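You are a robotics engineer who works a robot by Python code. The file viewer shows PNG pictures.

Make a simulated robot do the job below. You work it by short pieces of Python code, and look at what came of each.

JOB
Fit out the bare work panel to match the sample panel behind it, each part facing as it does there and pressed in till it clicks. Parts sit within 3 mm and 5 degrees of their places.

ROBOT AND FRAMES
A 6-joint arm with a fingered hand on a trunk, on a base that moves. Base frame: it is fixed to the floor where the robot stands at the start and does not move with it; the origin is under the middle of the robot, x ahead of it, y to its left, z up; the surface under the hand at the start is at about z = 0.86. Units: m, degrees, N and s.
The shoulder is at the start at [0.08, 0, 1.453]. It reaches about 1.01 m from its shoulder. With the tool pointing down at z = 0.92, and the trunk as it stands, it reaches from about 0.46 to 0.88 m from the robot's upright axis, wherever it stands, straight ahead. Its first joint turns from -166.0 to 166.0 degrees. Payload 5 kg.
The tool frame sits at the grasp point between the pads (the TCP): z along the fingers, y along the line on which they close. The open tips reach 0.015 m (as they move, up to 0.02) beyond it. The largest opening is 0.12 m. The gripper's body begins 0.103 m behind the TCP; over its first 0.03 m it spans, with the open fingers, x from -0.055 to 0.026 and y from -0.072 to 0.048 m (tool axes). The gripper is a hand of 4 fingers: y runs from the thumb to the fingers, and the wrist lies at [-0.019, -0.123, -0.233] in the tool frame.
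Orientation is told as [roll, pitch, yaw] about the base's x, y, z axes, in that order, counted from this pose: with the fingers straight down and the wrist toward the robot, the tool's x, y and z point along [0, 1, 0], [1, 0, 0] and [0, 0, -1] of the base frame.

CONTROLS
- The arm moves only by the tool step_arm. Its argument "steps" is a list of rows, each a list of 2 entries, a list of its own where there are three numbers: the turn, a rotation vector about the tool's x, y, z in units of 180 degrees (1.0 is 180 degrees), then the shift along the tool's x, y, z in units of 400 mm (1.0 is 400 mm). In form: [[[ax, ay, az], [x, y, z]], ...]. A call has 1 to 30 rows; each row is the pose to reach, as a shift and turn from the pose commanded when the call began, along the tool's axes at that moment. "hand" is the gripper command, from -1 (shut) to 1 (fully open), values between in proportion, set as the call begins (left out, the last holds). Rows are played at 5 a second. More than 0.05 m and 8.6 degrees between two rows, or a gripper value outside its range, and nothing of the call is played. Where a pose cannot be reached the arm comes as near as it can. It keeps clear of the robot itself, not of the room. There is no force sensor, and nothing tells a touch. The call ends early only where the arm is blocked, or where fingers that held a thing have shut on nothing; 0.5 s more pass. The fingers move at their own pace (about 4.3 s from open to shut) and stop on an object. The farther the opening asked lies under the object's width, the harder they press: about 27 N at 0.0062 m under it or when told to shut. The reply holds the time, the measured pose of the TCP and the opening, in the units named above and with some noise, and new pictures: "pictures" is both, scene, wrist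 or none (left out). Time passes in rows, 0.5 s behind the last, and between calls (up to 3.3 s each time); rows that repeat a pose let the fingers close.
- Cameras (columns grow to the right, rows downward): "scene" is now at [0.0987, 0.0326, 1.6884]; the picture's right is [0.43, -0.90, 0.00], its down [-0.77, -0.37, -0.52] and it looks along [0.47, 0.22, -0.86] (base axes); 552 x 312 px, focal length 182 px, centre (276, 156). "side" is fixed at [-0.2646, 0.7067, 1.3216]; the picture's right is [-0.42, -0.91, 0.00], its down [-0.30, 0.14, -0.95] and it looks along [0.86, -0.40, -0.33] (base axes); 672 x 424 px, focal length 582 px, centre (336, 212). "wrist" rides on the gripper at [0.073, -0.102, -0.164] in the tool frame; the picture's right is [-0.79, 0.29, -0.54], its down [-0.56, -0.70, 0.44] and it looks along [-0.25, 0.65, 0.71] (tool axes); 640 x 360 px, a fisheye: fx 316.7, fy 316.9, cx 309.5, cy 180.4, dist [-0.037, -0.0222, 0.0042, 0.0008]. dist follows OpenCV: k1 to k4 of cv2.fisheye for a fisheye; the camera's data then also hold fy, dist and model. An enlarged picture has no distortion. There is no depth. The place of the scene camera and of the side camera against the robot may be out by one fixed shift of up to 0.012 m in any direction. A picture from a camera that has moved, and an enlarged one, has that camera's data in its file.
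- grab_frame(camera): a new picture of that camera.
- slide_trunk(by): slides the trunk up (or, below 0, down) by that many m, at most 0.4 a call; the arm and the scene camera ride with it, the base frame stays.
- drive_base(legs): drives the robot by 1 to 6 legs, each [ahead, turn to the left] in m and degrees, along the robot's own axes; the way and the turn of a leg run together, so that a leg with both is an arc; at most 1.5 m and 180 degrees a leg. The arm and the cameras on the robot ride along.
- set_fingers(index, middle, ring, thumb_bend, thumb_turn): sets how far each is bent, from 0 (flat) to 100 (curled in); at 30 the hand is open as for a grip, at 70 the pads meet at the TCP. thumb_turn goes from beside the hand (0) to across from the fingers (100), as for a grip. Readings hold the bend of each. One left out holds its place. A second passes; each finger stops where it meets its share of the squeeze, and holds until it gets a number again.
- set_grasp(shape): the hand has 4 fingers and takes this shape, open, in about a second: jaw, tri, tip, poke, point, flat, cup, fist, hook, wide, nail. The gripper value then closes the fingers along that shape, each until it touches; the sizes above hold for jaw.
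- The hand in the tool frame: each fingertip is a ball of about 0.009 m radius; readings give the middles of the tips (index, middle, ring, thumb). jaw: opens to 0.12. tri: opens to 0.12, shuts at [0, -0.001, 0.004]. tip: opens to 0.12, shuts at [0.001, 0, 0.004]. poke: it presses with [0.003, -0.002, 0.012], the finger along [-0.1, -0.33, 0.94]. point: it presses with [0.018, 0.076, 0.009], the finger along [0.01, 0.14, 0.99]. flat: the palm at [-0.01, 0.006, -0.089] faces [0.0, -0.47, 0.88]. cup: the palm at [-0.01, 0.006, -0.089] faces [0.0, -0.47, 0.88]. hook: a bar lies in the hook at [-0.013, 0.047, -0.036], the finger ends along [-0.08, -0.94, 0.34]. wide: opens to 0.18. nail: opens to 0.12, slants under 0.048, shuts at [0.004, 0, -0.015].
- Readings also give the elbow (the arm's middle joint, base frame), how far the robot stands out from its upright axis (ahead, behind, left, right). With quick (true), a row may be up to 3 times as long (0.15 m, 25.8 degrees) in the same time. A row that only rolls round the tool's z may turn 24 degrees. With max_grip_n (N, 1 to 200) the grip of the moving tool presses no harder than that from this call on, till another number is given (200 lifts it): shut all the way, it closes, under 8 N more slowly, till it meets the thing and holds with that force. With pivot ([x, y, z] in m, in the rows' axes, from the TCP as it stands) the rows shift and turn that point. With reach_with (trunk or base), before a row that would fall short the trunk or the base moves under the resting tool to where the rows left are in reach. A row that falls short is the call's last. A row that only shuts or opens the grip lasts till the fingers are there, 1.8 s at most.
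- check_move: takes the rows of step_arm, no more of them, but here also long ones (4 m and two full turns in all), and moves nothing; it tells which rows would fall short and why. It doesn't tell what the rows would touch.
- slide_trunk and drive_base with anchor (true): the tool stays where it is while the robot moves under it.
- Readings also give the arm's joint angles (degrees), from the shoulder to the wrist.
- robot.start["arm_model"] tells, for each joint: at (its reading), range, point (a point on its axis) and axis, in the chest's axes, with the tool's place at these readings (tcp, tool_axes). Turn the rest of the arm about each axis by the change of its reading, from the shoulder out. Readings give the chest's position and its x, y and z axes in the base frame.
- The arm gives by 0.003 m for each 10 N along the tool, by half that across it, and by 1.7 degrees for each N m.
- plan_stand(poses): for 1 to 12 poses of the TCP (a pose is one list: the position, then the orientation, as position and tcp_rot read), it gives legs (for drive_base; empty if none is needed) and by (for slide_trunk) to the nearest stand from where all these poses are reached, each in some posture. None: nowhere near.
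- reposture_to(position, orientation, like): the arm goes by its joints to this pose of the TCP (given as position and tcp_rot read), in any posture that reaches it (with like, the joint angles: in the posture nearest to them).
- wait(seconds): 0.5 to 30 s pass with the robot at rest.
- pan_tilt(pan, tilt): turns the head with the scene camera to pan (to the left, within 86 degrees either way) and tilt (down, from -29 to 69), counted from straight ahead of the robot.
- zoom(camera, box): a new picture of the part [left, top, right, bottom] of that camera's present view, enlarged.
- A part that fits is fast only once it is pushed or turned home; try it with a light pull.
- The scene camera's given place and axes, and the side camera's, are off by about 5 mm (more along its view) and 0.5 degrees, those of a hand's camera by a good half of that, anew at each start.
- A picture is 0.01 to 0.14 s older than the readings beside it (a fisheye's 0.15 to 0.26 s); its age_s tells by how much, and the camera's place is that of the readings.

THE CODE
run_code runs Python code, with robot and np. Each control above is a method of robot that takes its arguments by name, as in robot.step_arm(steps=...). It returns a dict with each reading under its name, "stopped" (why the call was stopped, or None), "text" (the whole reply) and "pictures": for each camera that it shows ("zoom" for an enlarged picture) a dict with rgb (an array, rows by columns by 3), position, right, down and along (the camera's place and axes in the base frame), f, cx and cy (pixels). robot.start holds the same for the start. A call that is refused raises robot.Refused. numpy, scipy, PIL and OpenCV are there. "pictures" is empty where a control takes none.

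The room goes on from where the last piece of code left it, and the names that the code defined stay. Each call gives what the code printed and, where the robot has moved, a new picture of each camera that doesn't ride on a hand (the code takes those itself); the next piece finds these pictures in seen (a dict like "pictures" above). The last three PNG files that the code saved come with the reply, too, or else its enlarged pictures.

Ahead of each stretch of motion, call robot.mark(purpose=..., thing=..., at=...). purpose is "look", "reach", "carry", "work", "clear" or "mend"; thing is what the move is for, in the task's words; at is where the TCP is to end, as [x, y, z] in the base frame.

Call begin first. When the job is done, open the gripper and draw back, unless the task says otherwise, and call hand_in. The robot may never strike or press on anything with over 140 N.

Request:
begin()

```text
The code runs in /workdir/runs/start0.
t: 0.0
position: [0.5512, 0.2251, 1.1344]
tcp_rot: [0.1, 0.0, 0.0]
finger_gap: 0.1196
shape: jaw
bend: [30.0, 30.0, 30.0, 30.0, 97.0]
fingertips: [[0.0079, 0.068, 0.0042], [-0.0136, 0.0692, 0.0047], [-0.0365, 0.0693, 0.0004], [0.0, -0.0692, 0.0016]]
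joint angles: [-30.4, 23.4, 0.0, 125.8, -19.6, -114.9, 16.6]
elbow: [0.2498, 0.1007, 1.0967]
trunk travel left (down, up): [-0.732, 0.108]
robot x, y, heading: [-0.0015, 0.0012, -0.0]
stands out: [0.644, 0.296, 0.338, 0.338]
chest position: [-0.0013, 0.0, 1.4533]
chest axes: [[1.0, 0.0, -0.0001], [0.0, 1.0, -0.0001], [0.0001, 0.0001, 1.0]]
head pan, tilt: [25.4, 58.9]
at 0 s; pictures: scene, side
```

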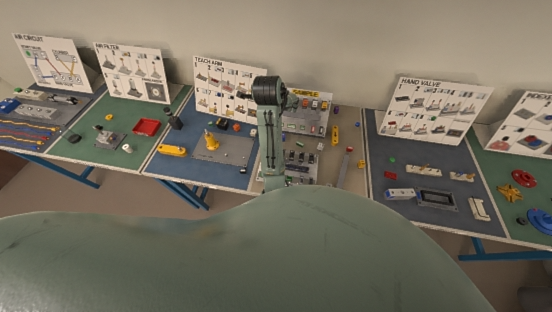

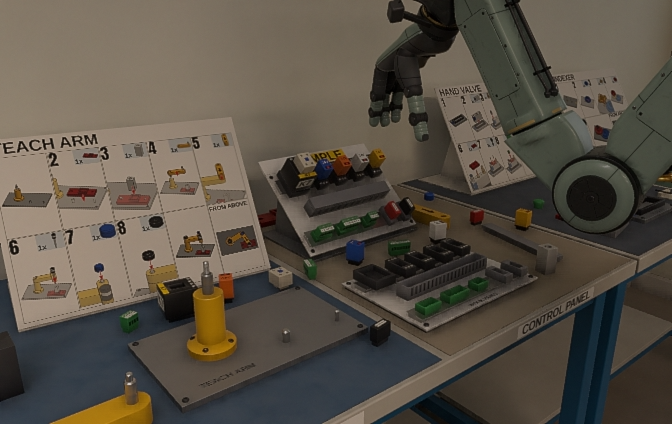

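```python
from PIL import Image
import json
print({k:v for k,v in robot.start.items() if k not in('pictures',)})
def sv(p,name):
    Image.fromarray(p['rgb']).save(name)
def cam(p): return {k:v for k,v in p.items() if k!='rgb'}
z=robot.zoom(camera='side',box=[250,130,450,280]); p=z['pictures']['zoom']; print(cam(p),p['rgb'].shape); sv(p,'a.png')
z=robot.zoom(camera='side',box=[320,190,570,350]); p=z['pictures']['zoom']; sv(p,'b.png')
w=robot.grab_frame(camera='wrist'); print(w['pictures'].keys()); p=w['pictures']['wrist']; print(cam(p)); sv(p,'c.png')
```

```text
{'stopped': None, 'text': 't: 0.0\nposition: [0.5512, 0.2251, 1.1344]\ntcp_rot: [0.1, 0.0, 0.0]\nfinger_gap: 0.1196\nshape: jaw\nbend: [30.0, 30.0, 30.0, 30.0, 97.0]\nfingertips: [[0.0079, 0.068, 0.0042], [-0.0136, 0.0692, 0.0047], [-0.0365, 0.0693, 0.0004], [0.0, -0.0692, 0.0016]]\njoint angles: [-30.4, 23.4, 0.0, 125.8, -19.6, -114.9, 16.6]\nelbow: [0.2498, 0.1007, 1.0967]\ntrunk travel left (down, up): [-0.732, 0.108]\nrobot x, y, heading: [-0.0015, 0.0012, -0.0]\nstands out: [0.644, 0.296, 0.338, 0.338]\nchest position: [-0.0013, 0.0, 1.4533]\nchest axes: [[1.0, 0.0, -0.0001], [0.0, 1.0, -0.0001], [0.0001, 0.0001, 1.0]]\nhead pan, tilt: [25.4, 58.9]', 't': 0.0, 'position': [0.5512, 0.2251, 1.1344], 'tcp_rot': [0.1, 0.0, 0.0], 'finger_gap': 0.1196, 'shape': 'jaw', 'bend': [30.0, 30.0, 30.0, 30.0, 97.0], 'fingertips': [[0.0079, 0.068, 0.0042], [-0.0136, 0.0692, 0.0047], [-0.0365, 0.0693, 0.0004], [0.0, -0.0692, 0.0016]], 'joint angles': [-30.4, 23.4, 0.0, 125.8, -19.6, -114.9, 16.6], 'elbow': [0.2498, 0.1007, 1.0967], 'trunk travel left (down, up)': [-0.732, 0.108], 'robot x, y, heading': [-0.0015, 0.0012, -0.0], 'stands out': [0.644, 0.296, 0.338, 0.338], 'chest position': [-0.0013, 0.0, 1.4533], 'chest axes':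 [[1.0, 0.0, -0.0001], [0.0, 1.0, -0.0001], [0.0001, 0.0001, 1.0]], 'head pan, tilt': [25.4, 58.9], 'arm_model': {'at': [-30.42, 23.44, 0.0, 125.85, -19.61, -114.94, 16.59], 'range': [[-164.0, 164.0], [-66.0, 124.0], [0.0, 0.0], [2.0, 147.0], [-164.0, 164.0], [-115.0, 115.0], [-172.0, 172.0]], 'point': [[0.0799, -0.0001, 0.1051], [0.0799, -0.0001, 0.0001], [0.1218, 0.0245, -0.112], [0.2502, 0.0999, -0.358], [0.3268, 0.1449, -0.2843], [0.4286, 0.2046, -0.0855], [0.4707, 0.2046, -0.1414]], 'axis': [[0.0001, 0.0001, -1.0], [0.5063, -0.8624, 0.0], [0.0, 0.0, 0.0], [0.5063, -0.8624, 0.0], [0.4403, 0.2585, 0.8599], [0.2281, -0.9584, 0.1713], [0.6018, 0.0005, -0.7987]], 'slides': [False, False, False, False, False, False, False], 'tcp': [0.5515, 0.2242, -0.3185], 'tool_axes': [[-0.0001, 1.0, 0.0005], [1.0, 0.0001, -0.0001], [-0.0001, 0.0005, -1.0]]}}
{'position': array([-0.2646,  0.7067,  1.3216]), 'right': array([-0.419, -0.908,  0.   ]), 'down': array([-0.2951,  0.1362, -0.9457]), 'along': array([ 0.8587, -0.3962, -0.325 ]), 'f': 1646.4, 'cx': 296.4, 'cy': 231.8, 'age_s': 0.092} (424, 672, 3)
dict_keys(['wrist'])
{'position': array([0.4509, 0.2978, 1.2977]), 'right': array([ 0.2889, -0.7893,  0.5419]), 'down': array([-0.6999, -0.5603, -0.443 ]), 'along': array([ 0.6532, -0.2513, -0.7143]), 'f': 316.7, 'cx': 309.5, 'cy': 180.4, 'fy': 316.9, 'dist': array([-0.037 , -0.0222,  0.0042,  0.0008]), 'model': 'fisheye', 'age_s': 0.235}
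at 0 s; pictures: a.png, b.png, c.png
```

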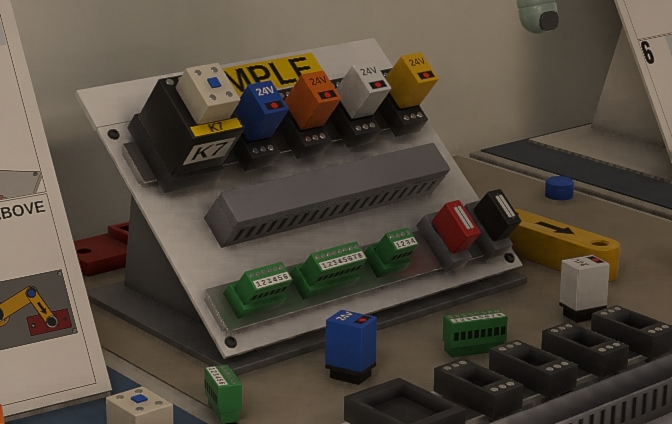

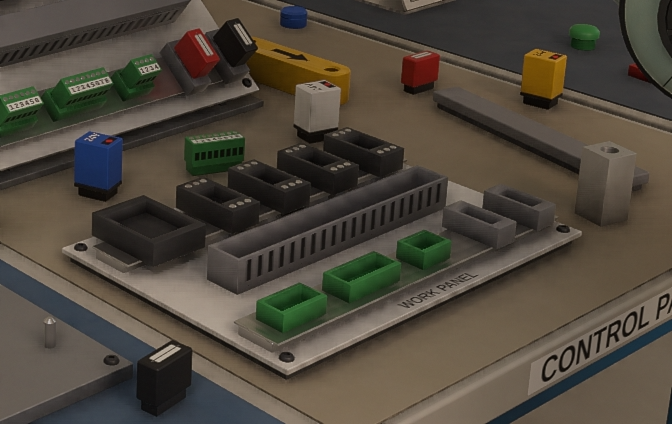

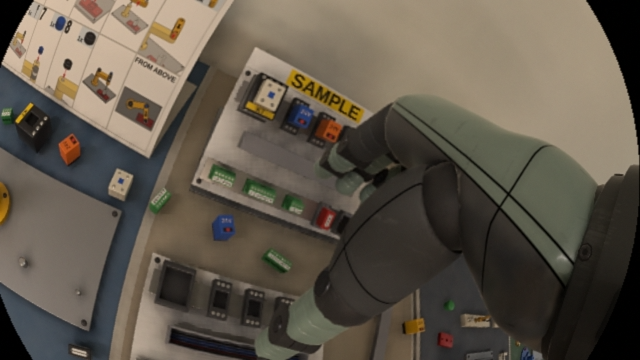

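```python
Z={}
def zoom(c,box,name):
    z=robot.zoom(camera=c,box=box); p=z['pictures']['zoom']; Z[name]=p; sv(p,name+'.png'); return p
zoom('side',[270,140,390,215],'s1')
zoom('side',[300,185,420,260],'s2')
zoom('side',[100,240,330,350],'s3')
```

```text
at 0 s; pictures: s1.png, s2.png, s3.png
```

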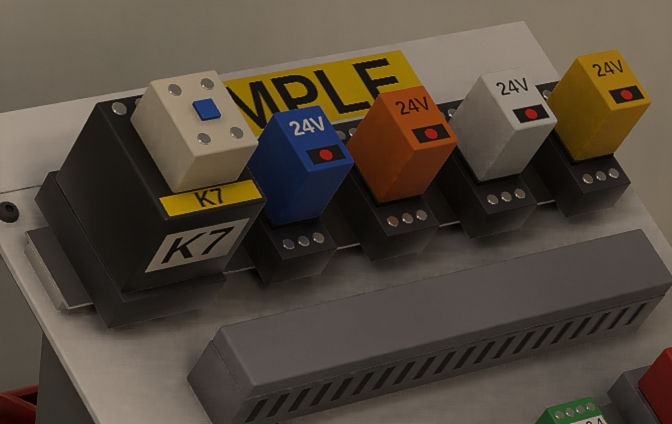

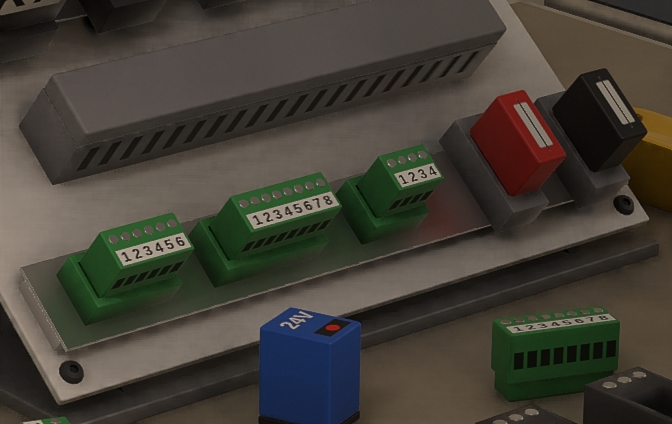

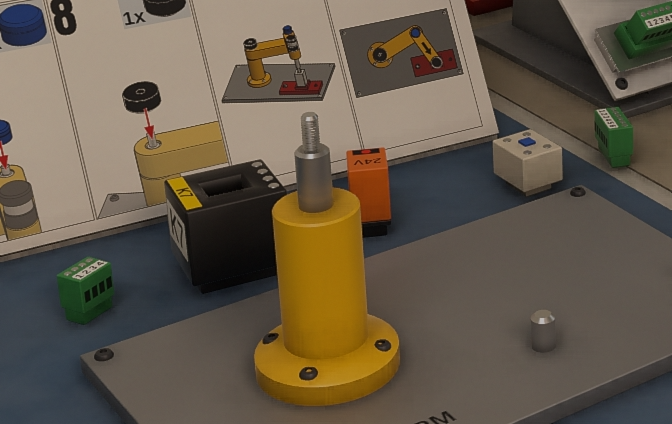

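```python
p=zoom('scene',[190,80,380,200],'h1'); print(cam(p),p['rgb'].shape)
zoom('scene',[280,120,380,200],'h2')
zoom('scene',[190,110,280,190],'h3')
```

```text
{'position': array([0.0987, 0.0326, 1.6884]), 'right': array([ 0.4285, -0.9035,  0.    ]), 'down': array([-0.774 , -0.3671, -0.516 ]), 'along': array([ 0.4662,  0.2211, -0.8566]), 'f': 473.4, 'cx': 252.6, 'cy': 197.6, 'age_s': 0.046} (312, 552, 3)
at 0 s; pictures: h1.png, h2.png, h3.png
```

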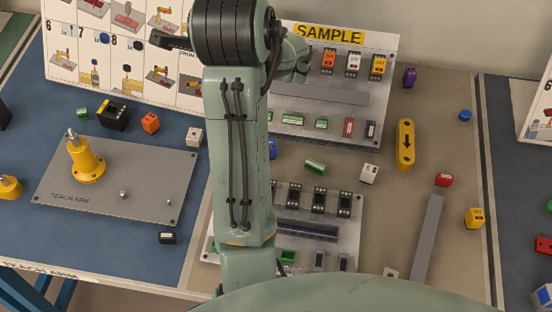

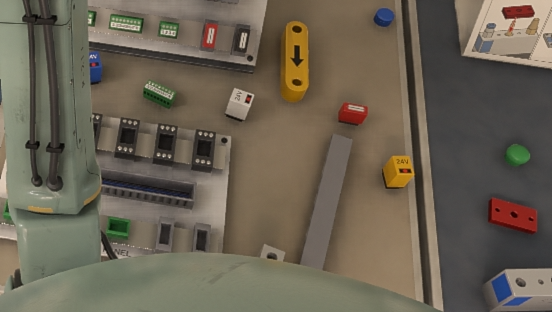

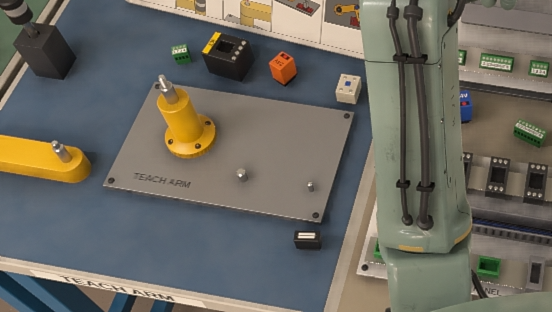

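```python
def zc(c,u,v,name,k=6,up=2):
    W,H={'side':(672,424),'scene':(552,312),'wrist':(640,360)}[c]
    w,h=W/k,H/k
    l=min(max(u-w/2,0),W-w); t=min(max(v-h/2,0),H-h)
    z=robot.zoom(camera=c,box=[l,t,l+w,t+h]); p=z['pictures']['zoom']; Z[name]=p
    im=Image.fromarray(p['rgb']); im.resize((im.width*up,im.height*up),Image.BICUBIC).save(name+'.png')
    return p
p=zc('side',390,275,'w1'); print(cam(p))
p=zc('side',440,300,'w2'); print(cam(p))
p=zc('side',485,265,'w3'); print(cam(p))
```

```text
{'position': array([-0.2646,  0.7067,  1.3216]), 'right': array([-0.419, -0.908,  0.   ]), 'down': array([-0.2951,  0.1362, -0.9457]), 'along': array([ 0.8587, -0.3962, -0.325 ]), 'f': 3494.8, 'cx': 12.0, 'cy': -166.0, 'age_s': 0.092}
{'position': array([-0.2646,  0.7067,  1.3216]), 'right': array([-0.419, -0.908,  0.   ]), 'down': array([-0.2951,  0.1362, -0.9457]), 'along': array([ 0.8587, -0.3962, -0.325 ]), 'f': 3494.8, 'cx': -288.0, 'cy': -316.0, 'age_s': 0.092}
{'position': array([-0.2646,  0.7067,  1.3216]), 'right': array([-0.419, -0.908,  0.   ]), 'down': array([-0.2951,  0.1362, -0.9457]), 'along': array([ 0.8587, -0.3962, -0.325 ]), 'f': 3494.8, 'cx': -558.0, 'cy': -106.0, 'age_s': 0.092}
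at 0 s; pictures: w1.png, w2.png, w3.png
```

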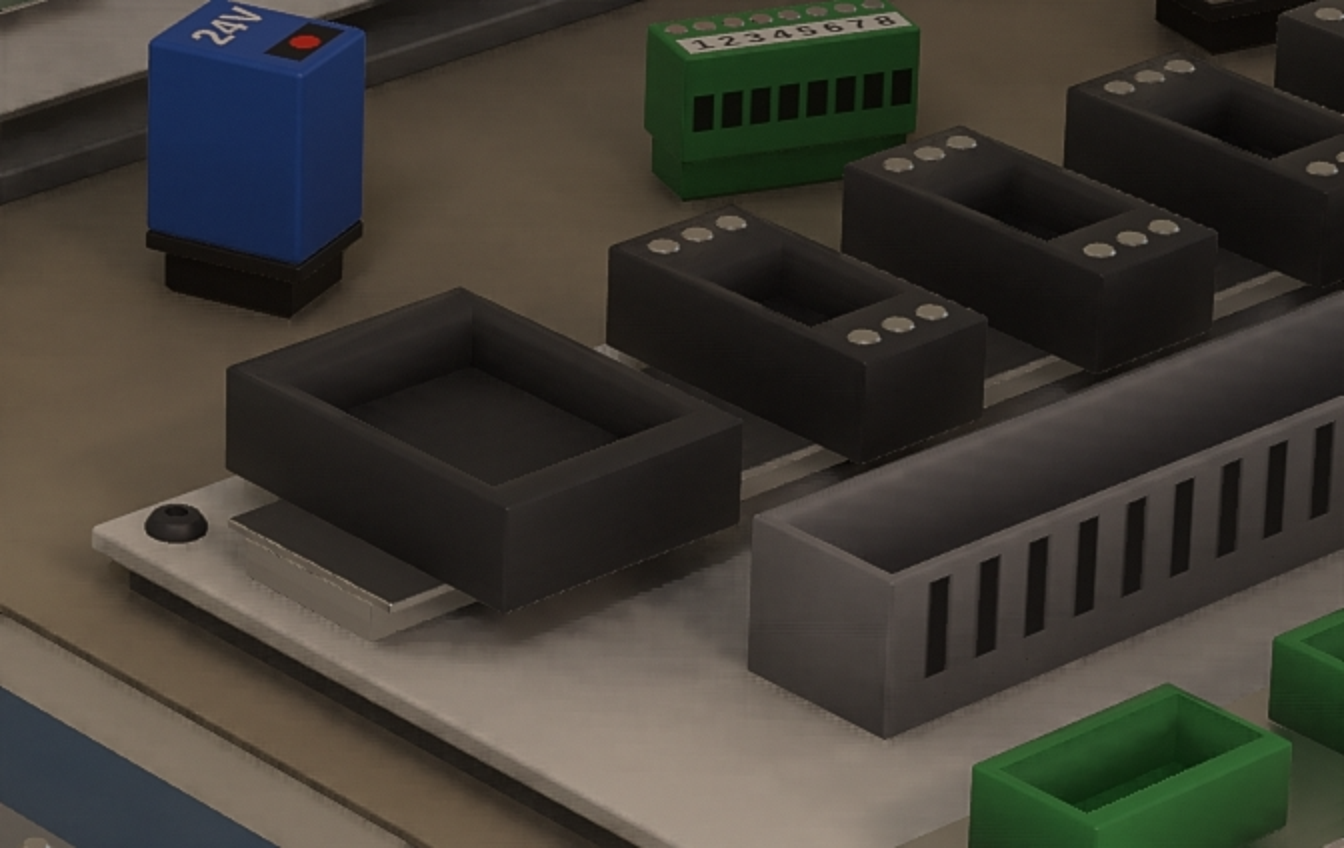

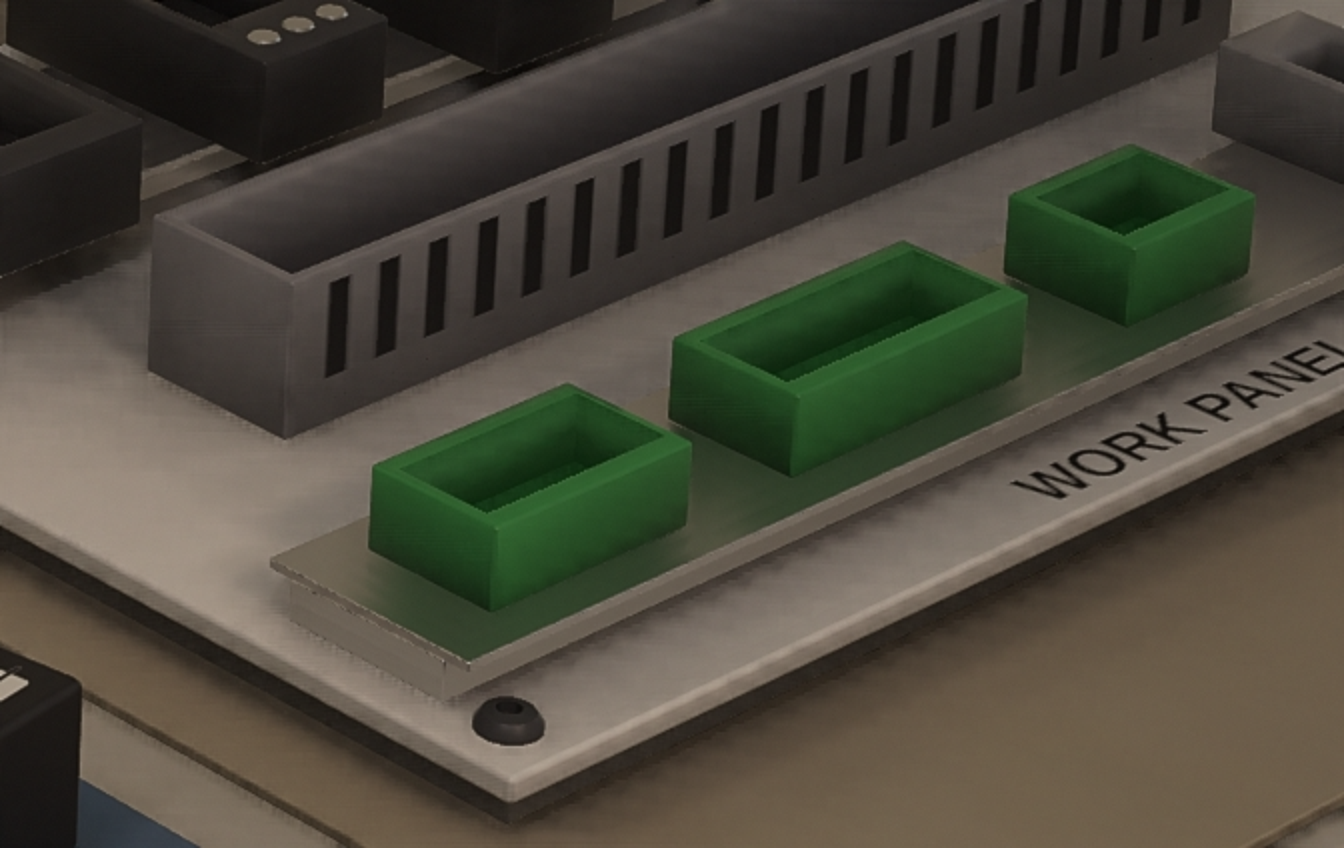

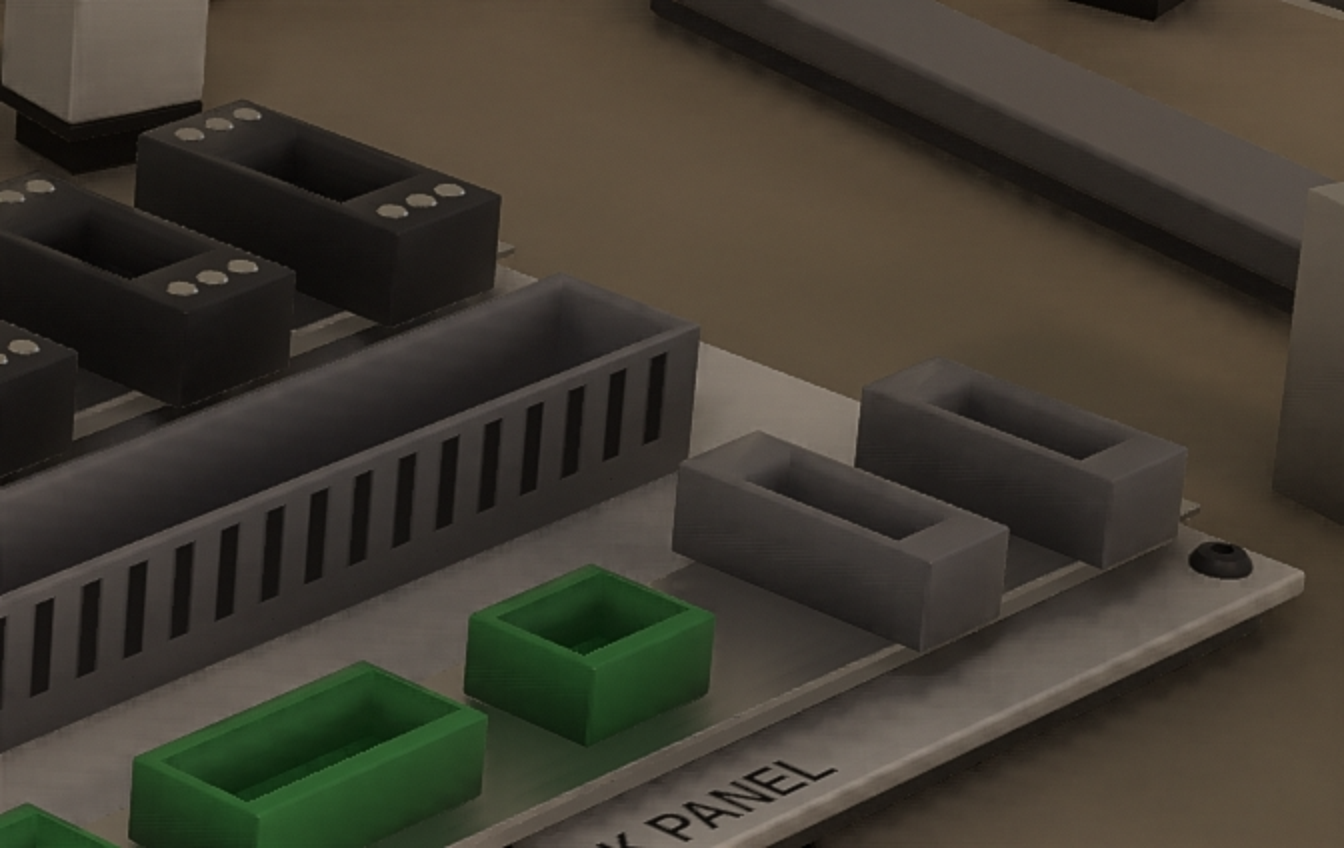

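```python
p=zc('side',170,305,'p1')
p=zc('side',268,280,'p2')
p=zc('side',480,225,'p3')
```

```text
at 0 s; pictures: p1.png, p2.png, p3.png
```

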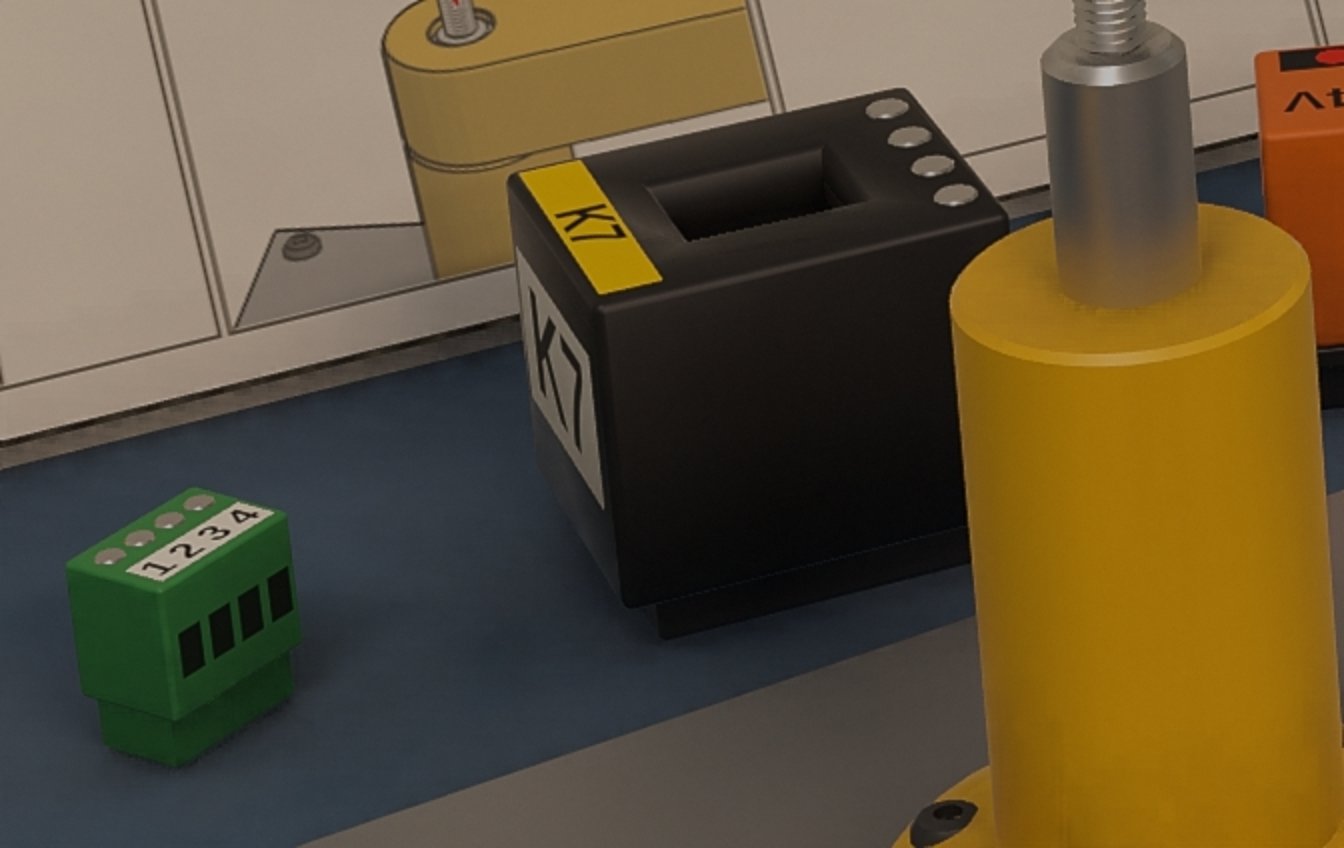

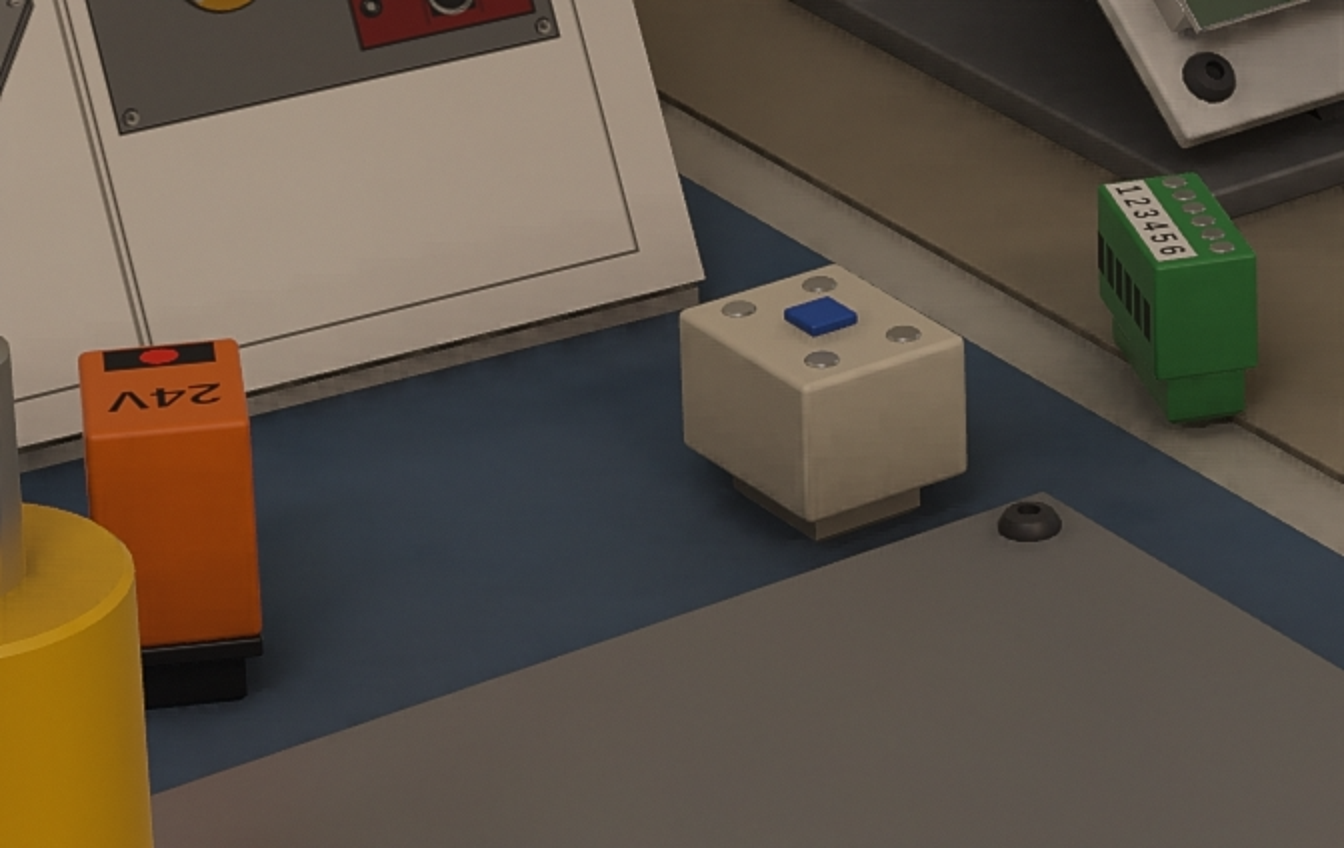

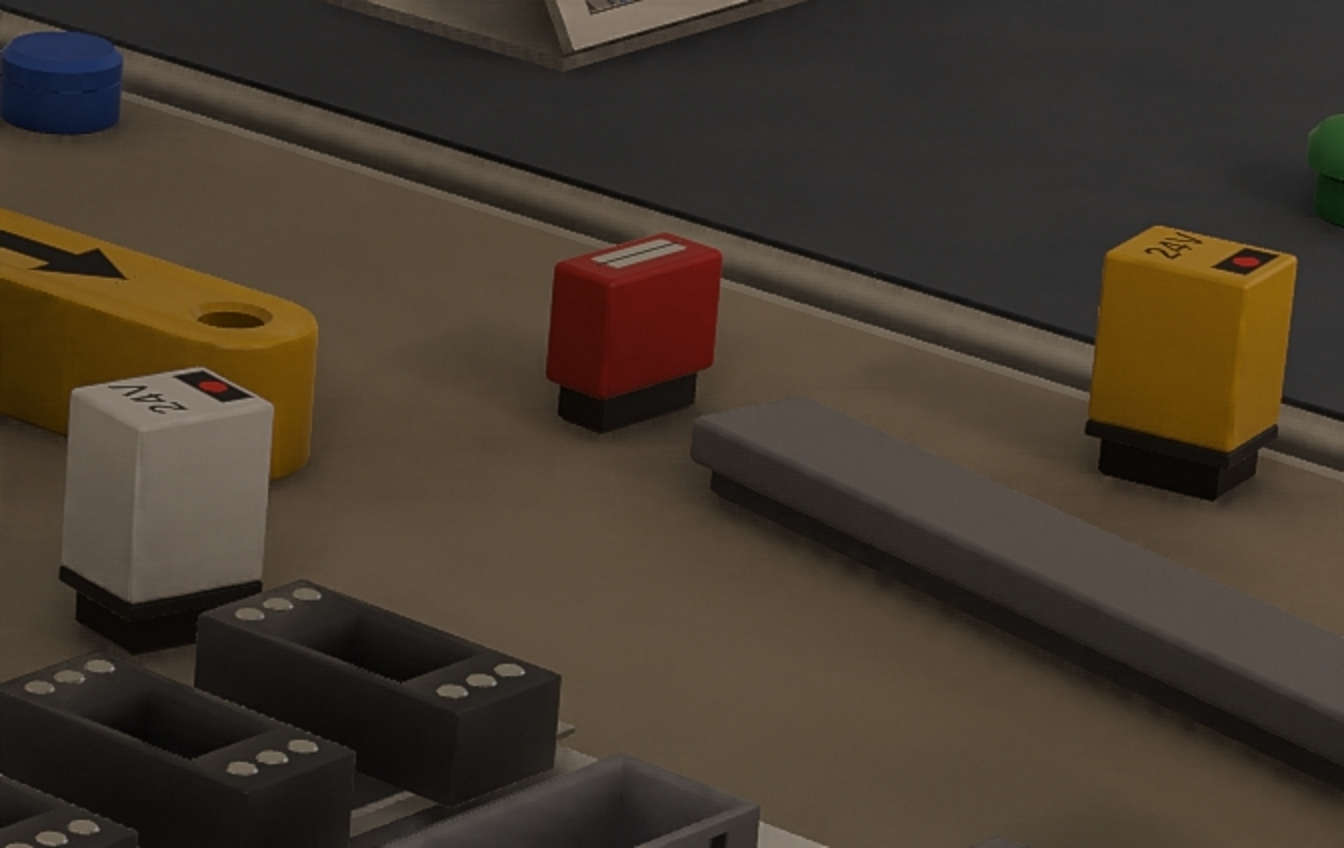

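```python
p=zc('scene',295,165,'t1'); print(cam(p))
p=zc('scene',225,140,'t2'); print(cam(p))
p=zc('scene',335,160,'t3'); print(cam(p))
```

```text
{'position': array([0.0987, 0.0326, 1.6884]), 'right': array([ 0.4285, -0.9035,  0.    ]), 'down': array([-0.774 , -0.3671, -0.516 ]), 'along': array([ 0.4662,  0.2211, -0.8566]), 'f': 1092.4, 'cx': 162.0, 'cy': 102.0, 'age_s': 0.046}
{'position': array([0.0987, 0.0326, 1.6884]), 'right': array([ 0.4285, -0.9035,  0.    ]), 'down': array([-0.774 , -0.3671, -0.516 ]), 'along': array([ 0.4662,  0.2211, -0.8566]), 'f': 1092.4, 'cx': 582.0, 'cy': 252.0, 'age_s': 0.046}
{'position': array([0.0987, 0.0326, 1.6884]), 'right': array([ 0.4285, -0.9035,  0.    ]), 'down': array([-0.774 , -0.3671, -0.516 ]), 'along': array([ 0.4662,  0.2211, -0.8566]), 'f': 1092.4, 'cx': -78.0, 'cy': 132.0, 'age_s': 0.046}
at 0 s; pictures: t1.png, t2.png, t3.png
```

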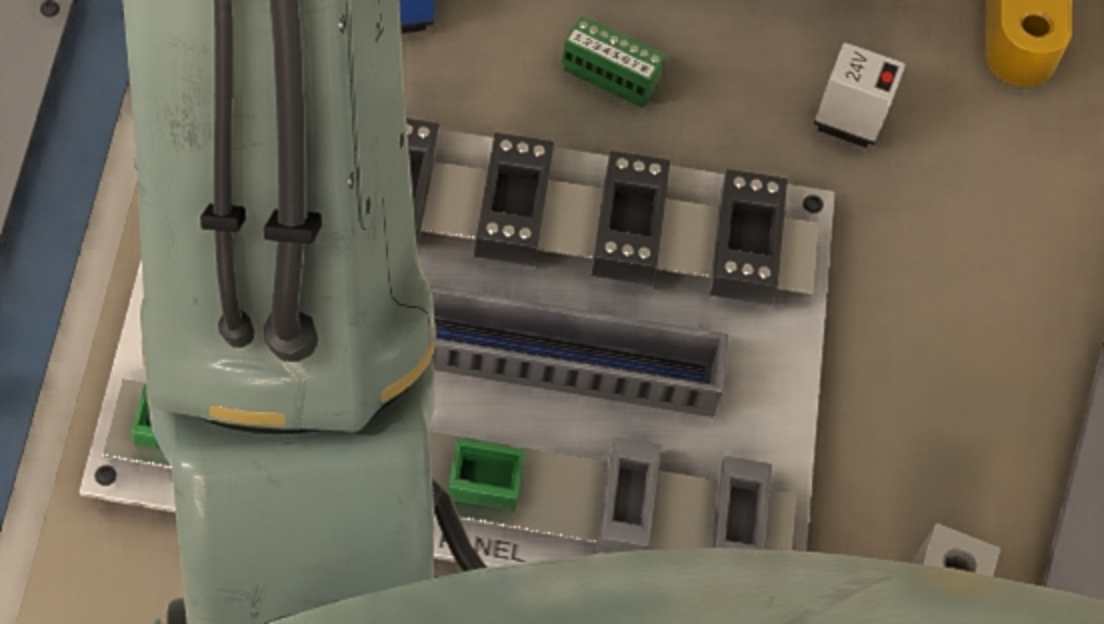

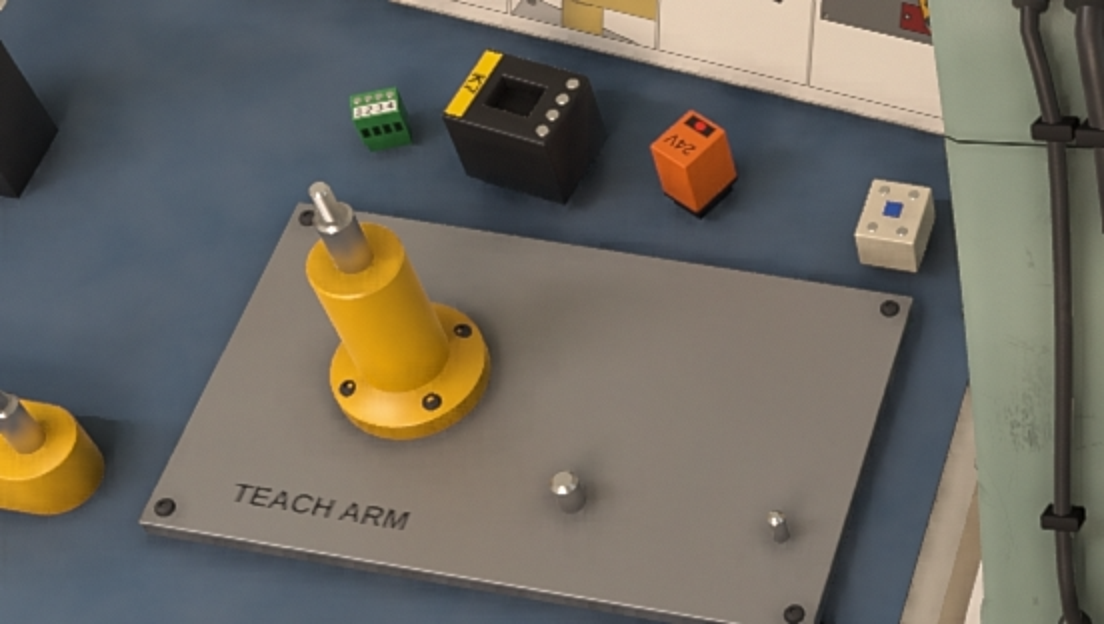

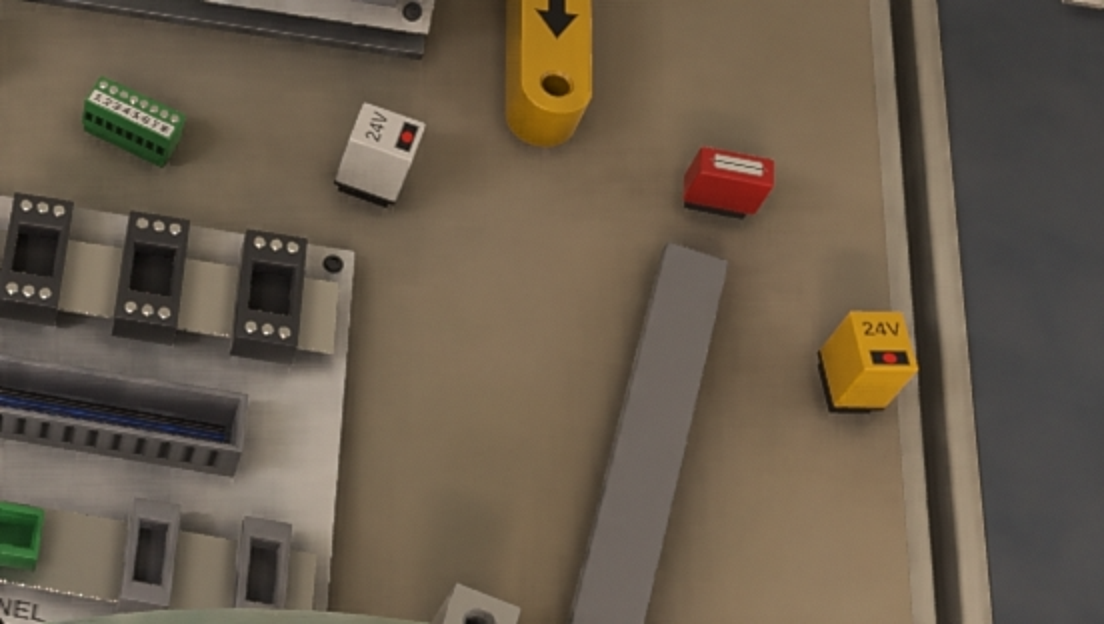

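```python
p=zc('wrist',210,300,'r1',k=3); print(cam(p))
p=zc('wrist',190,210,'r2',k=3); print(cam(p))
p=zc('wrist',60,140,'r3',k=3); print(cam(p))
```

```text
{'position': array([0.4509, 0.2978, 1.2977]), 'right': array([ 0.2889, -0.7893,  0.5419]), 'down': array([-0.6999, -0.5603, -0.443 ]), 'along': array([ 0.6532, -0.2513, -0.7143]), 'f': 654.1, 'cx': 622.9, 'cy': -13.8, 'age_s': 0.235}
{'position': array([0.4509, 0.2978, 1.2977]), 'right': array([ 0.2889, -0.7893,  0.5419]), 'down': array([-0.6999, -0.5603, -0.443 ]), 'along': array([ 0.6532, -0.2513, -0.7143]), 'f': 709.1, 'cx': 668.6, 'cy': 230.5, 'age_s': 0.235}
{'position': array([0.4509, 0.2978, 1.2977]), 'right': array([ 0.2889, -0.7893,  0.5419]), 'down': array([-0.6999, -0.5603, -0.443 ]), 'along': array([ 0.6532, -0.2513, -0.7143]), 'f': 408.3, 'cx': 768.4, 'cy': 422.4, 'age_s': 0.235}
at 0 s; pictures: r1.png, r2.png, r3.png
```

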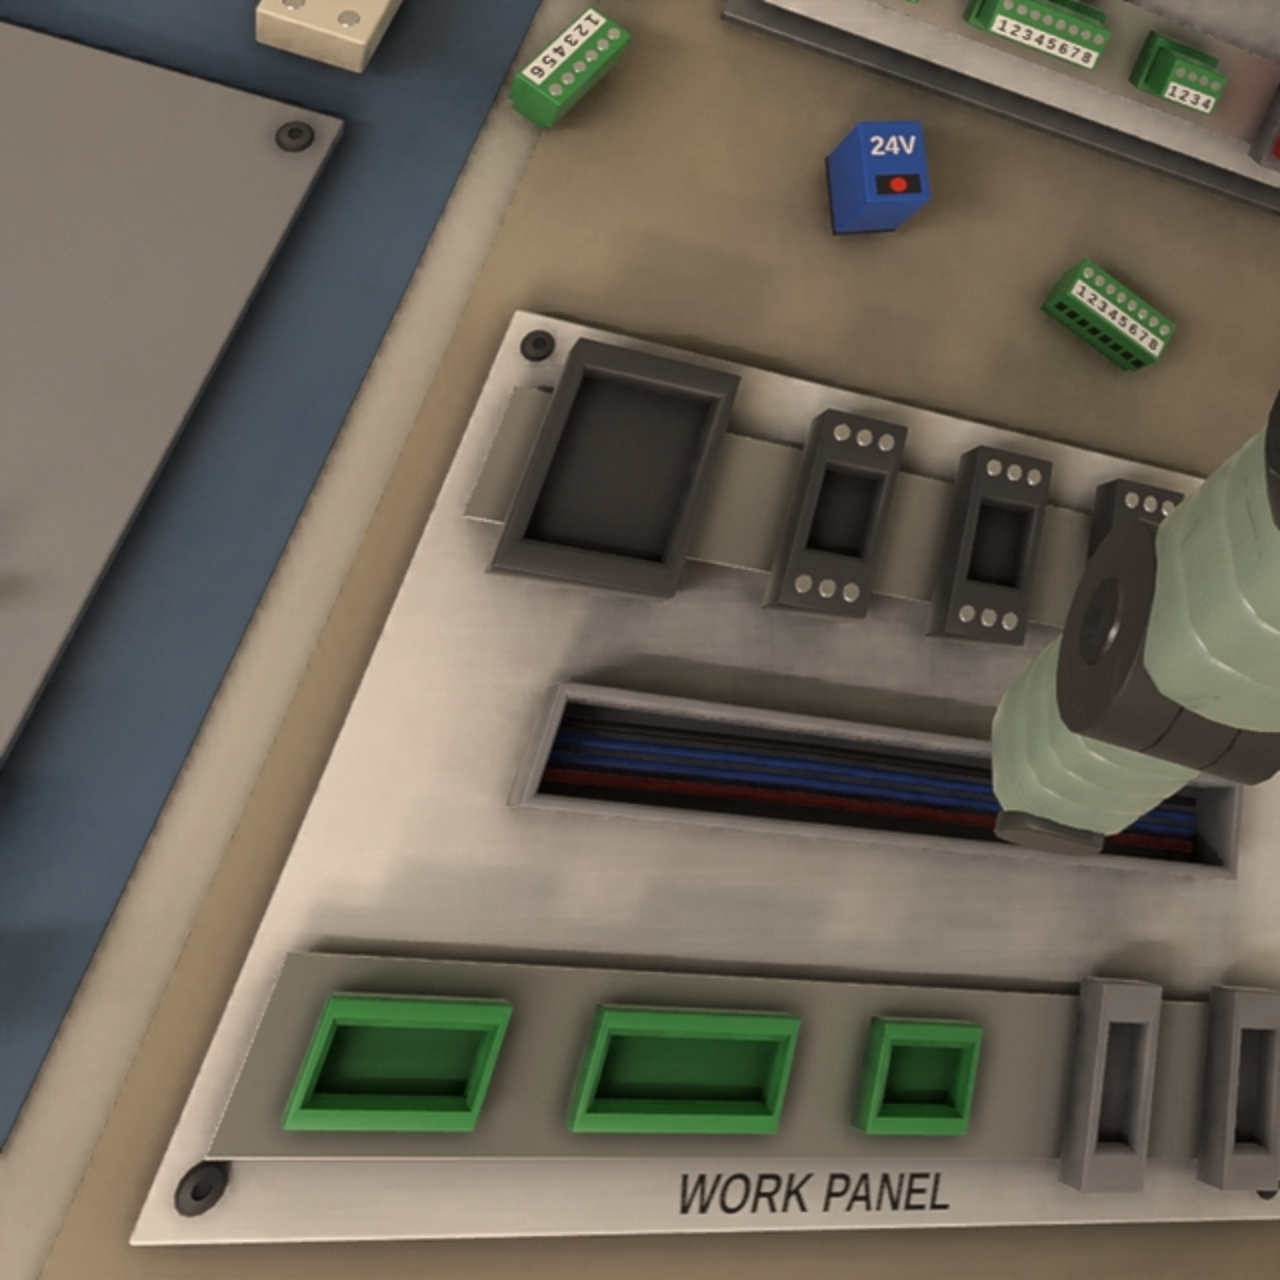

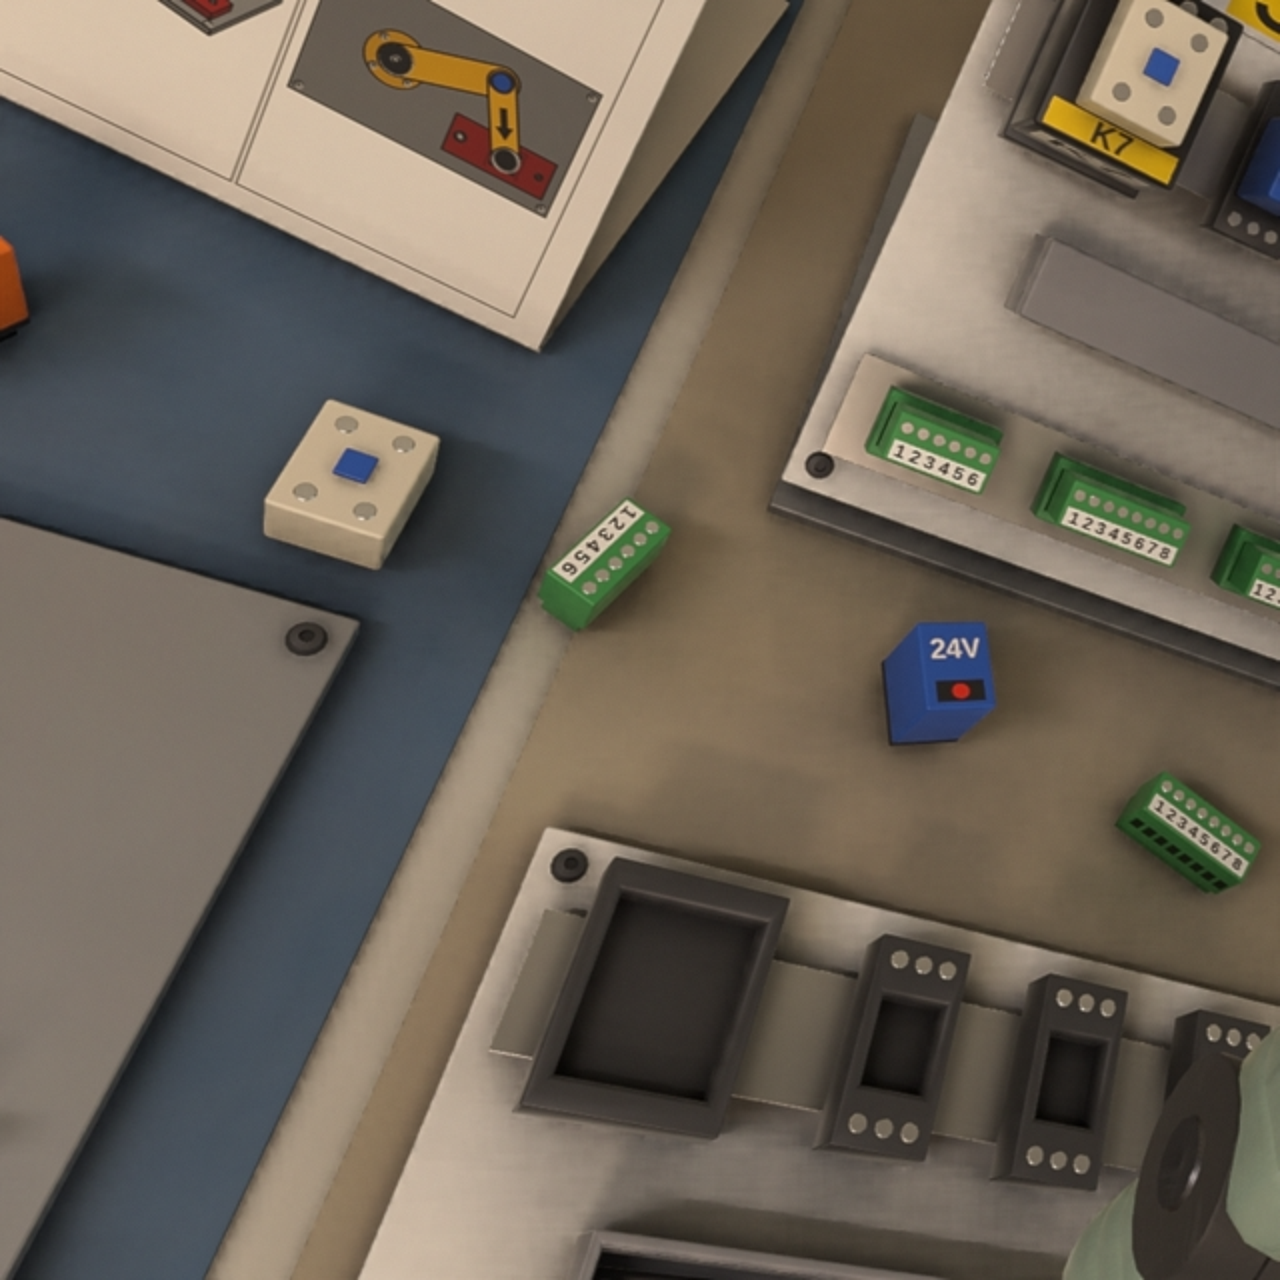

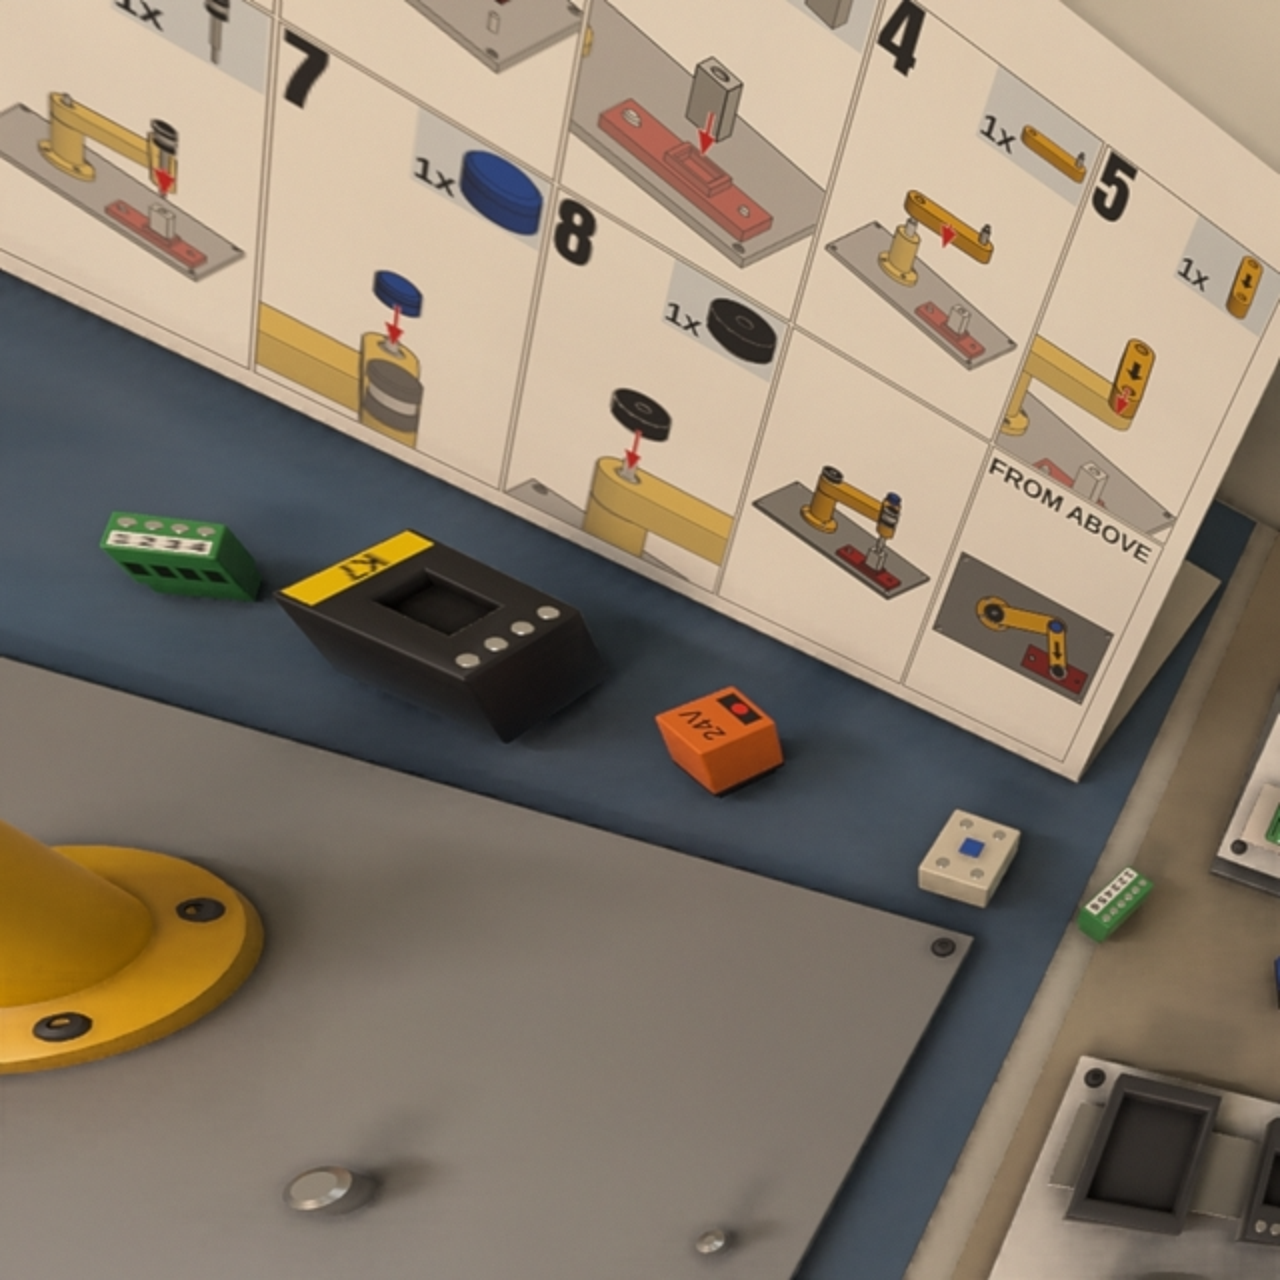

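```python
import cv2
from scipy.spatial.transform import Rotation as Rot
from scipy.optimize import least_squares
np.set_printoptions(precision=4,suppress=True,linewidth=160)
def camR(p):
    M=np.array([p['right'],p['down'],p['along']]).T
    U,_,Vt=np.linalg.svd(M); return U@Vt
def ray0(p,U,V,up=2):
    d=camR(p)@np.array([(U/up-p['cx'])/p['f'],(V/up-p['cy'])/p['f'],1]); return np.array(p['position']),d/np.linalg.norm(d)
def tri_r(rs):
    A=np.zeros((3,3));b=np.zeros(3)
    for o,d in rs:
        M=np.eye(3)-np.outer(d,d);A+=M;b+=M@o
    X=np.linalg.solve(A,b); return X,[np.linalg.norm(np.cross(X-o,d)) for o,d in rs]
OBS={
'BL':[('w1',176,510),('r1',537,345)],
'FL':[('w2',509,706),('r1',201,1190),('t1',104,473)],
's1b':[('w1',697,234),('r1',864,437)],
's1f':[('w1',898,324),('r1',828,588)],
's2b':[('w1',930,153),('r1',1014,472),('t1',522,148)],
's2f':[('w1',1132,238),('r1',988,617),('t1',508,231)],
's3b':[('w1',1150,76),('r1',1150,504),('t1',638,166)],
's3f':[('w3',212,277),('t1',627,250)],
's4b':[('w3',219,124),('t1',756,185)],
's4f':[('w3',421,200),('t1',747,270)],
'blue':[('w1',305,42),('r1',898,184)],
'white':[('p3',212,386),('t1',887,77)],
'yellow':[('p3',1246,262),('t3',890,358)],
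'orange':[('p2',159,356),('t2',701,126),('r3',740,709)],
'aux':[('p2',821,312),('t2',893,209),('r2',356,464)],
'tsc':[('p2',1030,509),('t2',889,307),('r2',306,636)],
'k1':[('p1',887,108),('t2',572,84),('r3',547,612)],
'k4':[('p1',955,194),('t2',542,131),('r3',469,661)],
}
for k,o in OBS.items():
    X,e=tri_r([ray0(Z[n],u,v) for n,u,v in o]); print(k,X,np.array(e)*1000)
```

```text
BL [0.5605 0.303  0.8772] [1.1883 1.1883]
FL [0.3862 0.2615 0.8787] [5.1754 3.7028 5.7907]
s1b [0.5741 0.2105 0.8982] [2.3039 2.3039]
s1f [0.5343 0.1996 0.8974] [2.4363 2.4363]
s2b [0.584  0.1668 0.9031] [5.9211 1.6554 4.8069]
s2f [0.5445 0.1563 0.9024] [6.1118 2.0126 4.7537]
s3b [0.5962 0.1192 0.903 ] [6.3463 1.6412 4.8961]
s3f [0.5544 0.1088 0.9036] [5.4839 5.4839]
s4b [0.6066 0.0711 0.9039] [5.7031 5.7031]
s4f [0.5666 0.0608 0.9035] [5.5917 5.5917]
blue [0.6433 0.2411 0.9094] [1.8079 1.8079]
white [0.6749 0.0381 0.9142] [5.9199 5.9199]
yellow [ 0.6547 -0.1712  0.913 ] [6.9095 6.9095]
orange [0.6118 0.506  0.9117] [2.1452 7.1976 5.602 ]
aux [0.6151 0.4093 0.8994] [3.3379 6.367  4.2638]
tsc [0.5771 0.3924 0.8814] [3.469  6.1391 4.1389]
k1 [0.6036 0.5683 0.919 ] [1.6321 7.5884 6.2198]
k4 [0.5745 0.5653 0.9185] [1.4256 7.665  6.473 ]
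at 0 s; pictures: none, as the robot has not moved
```

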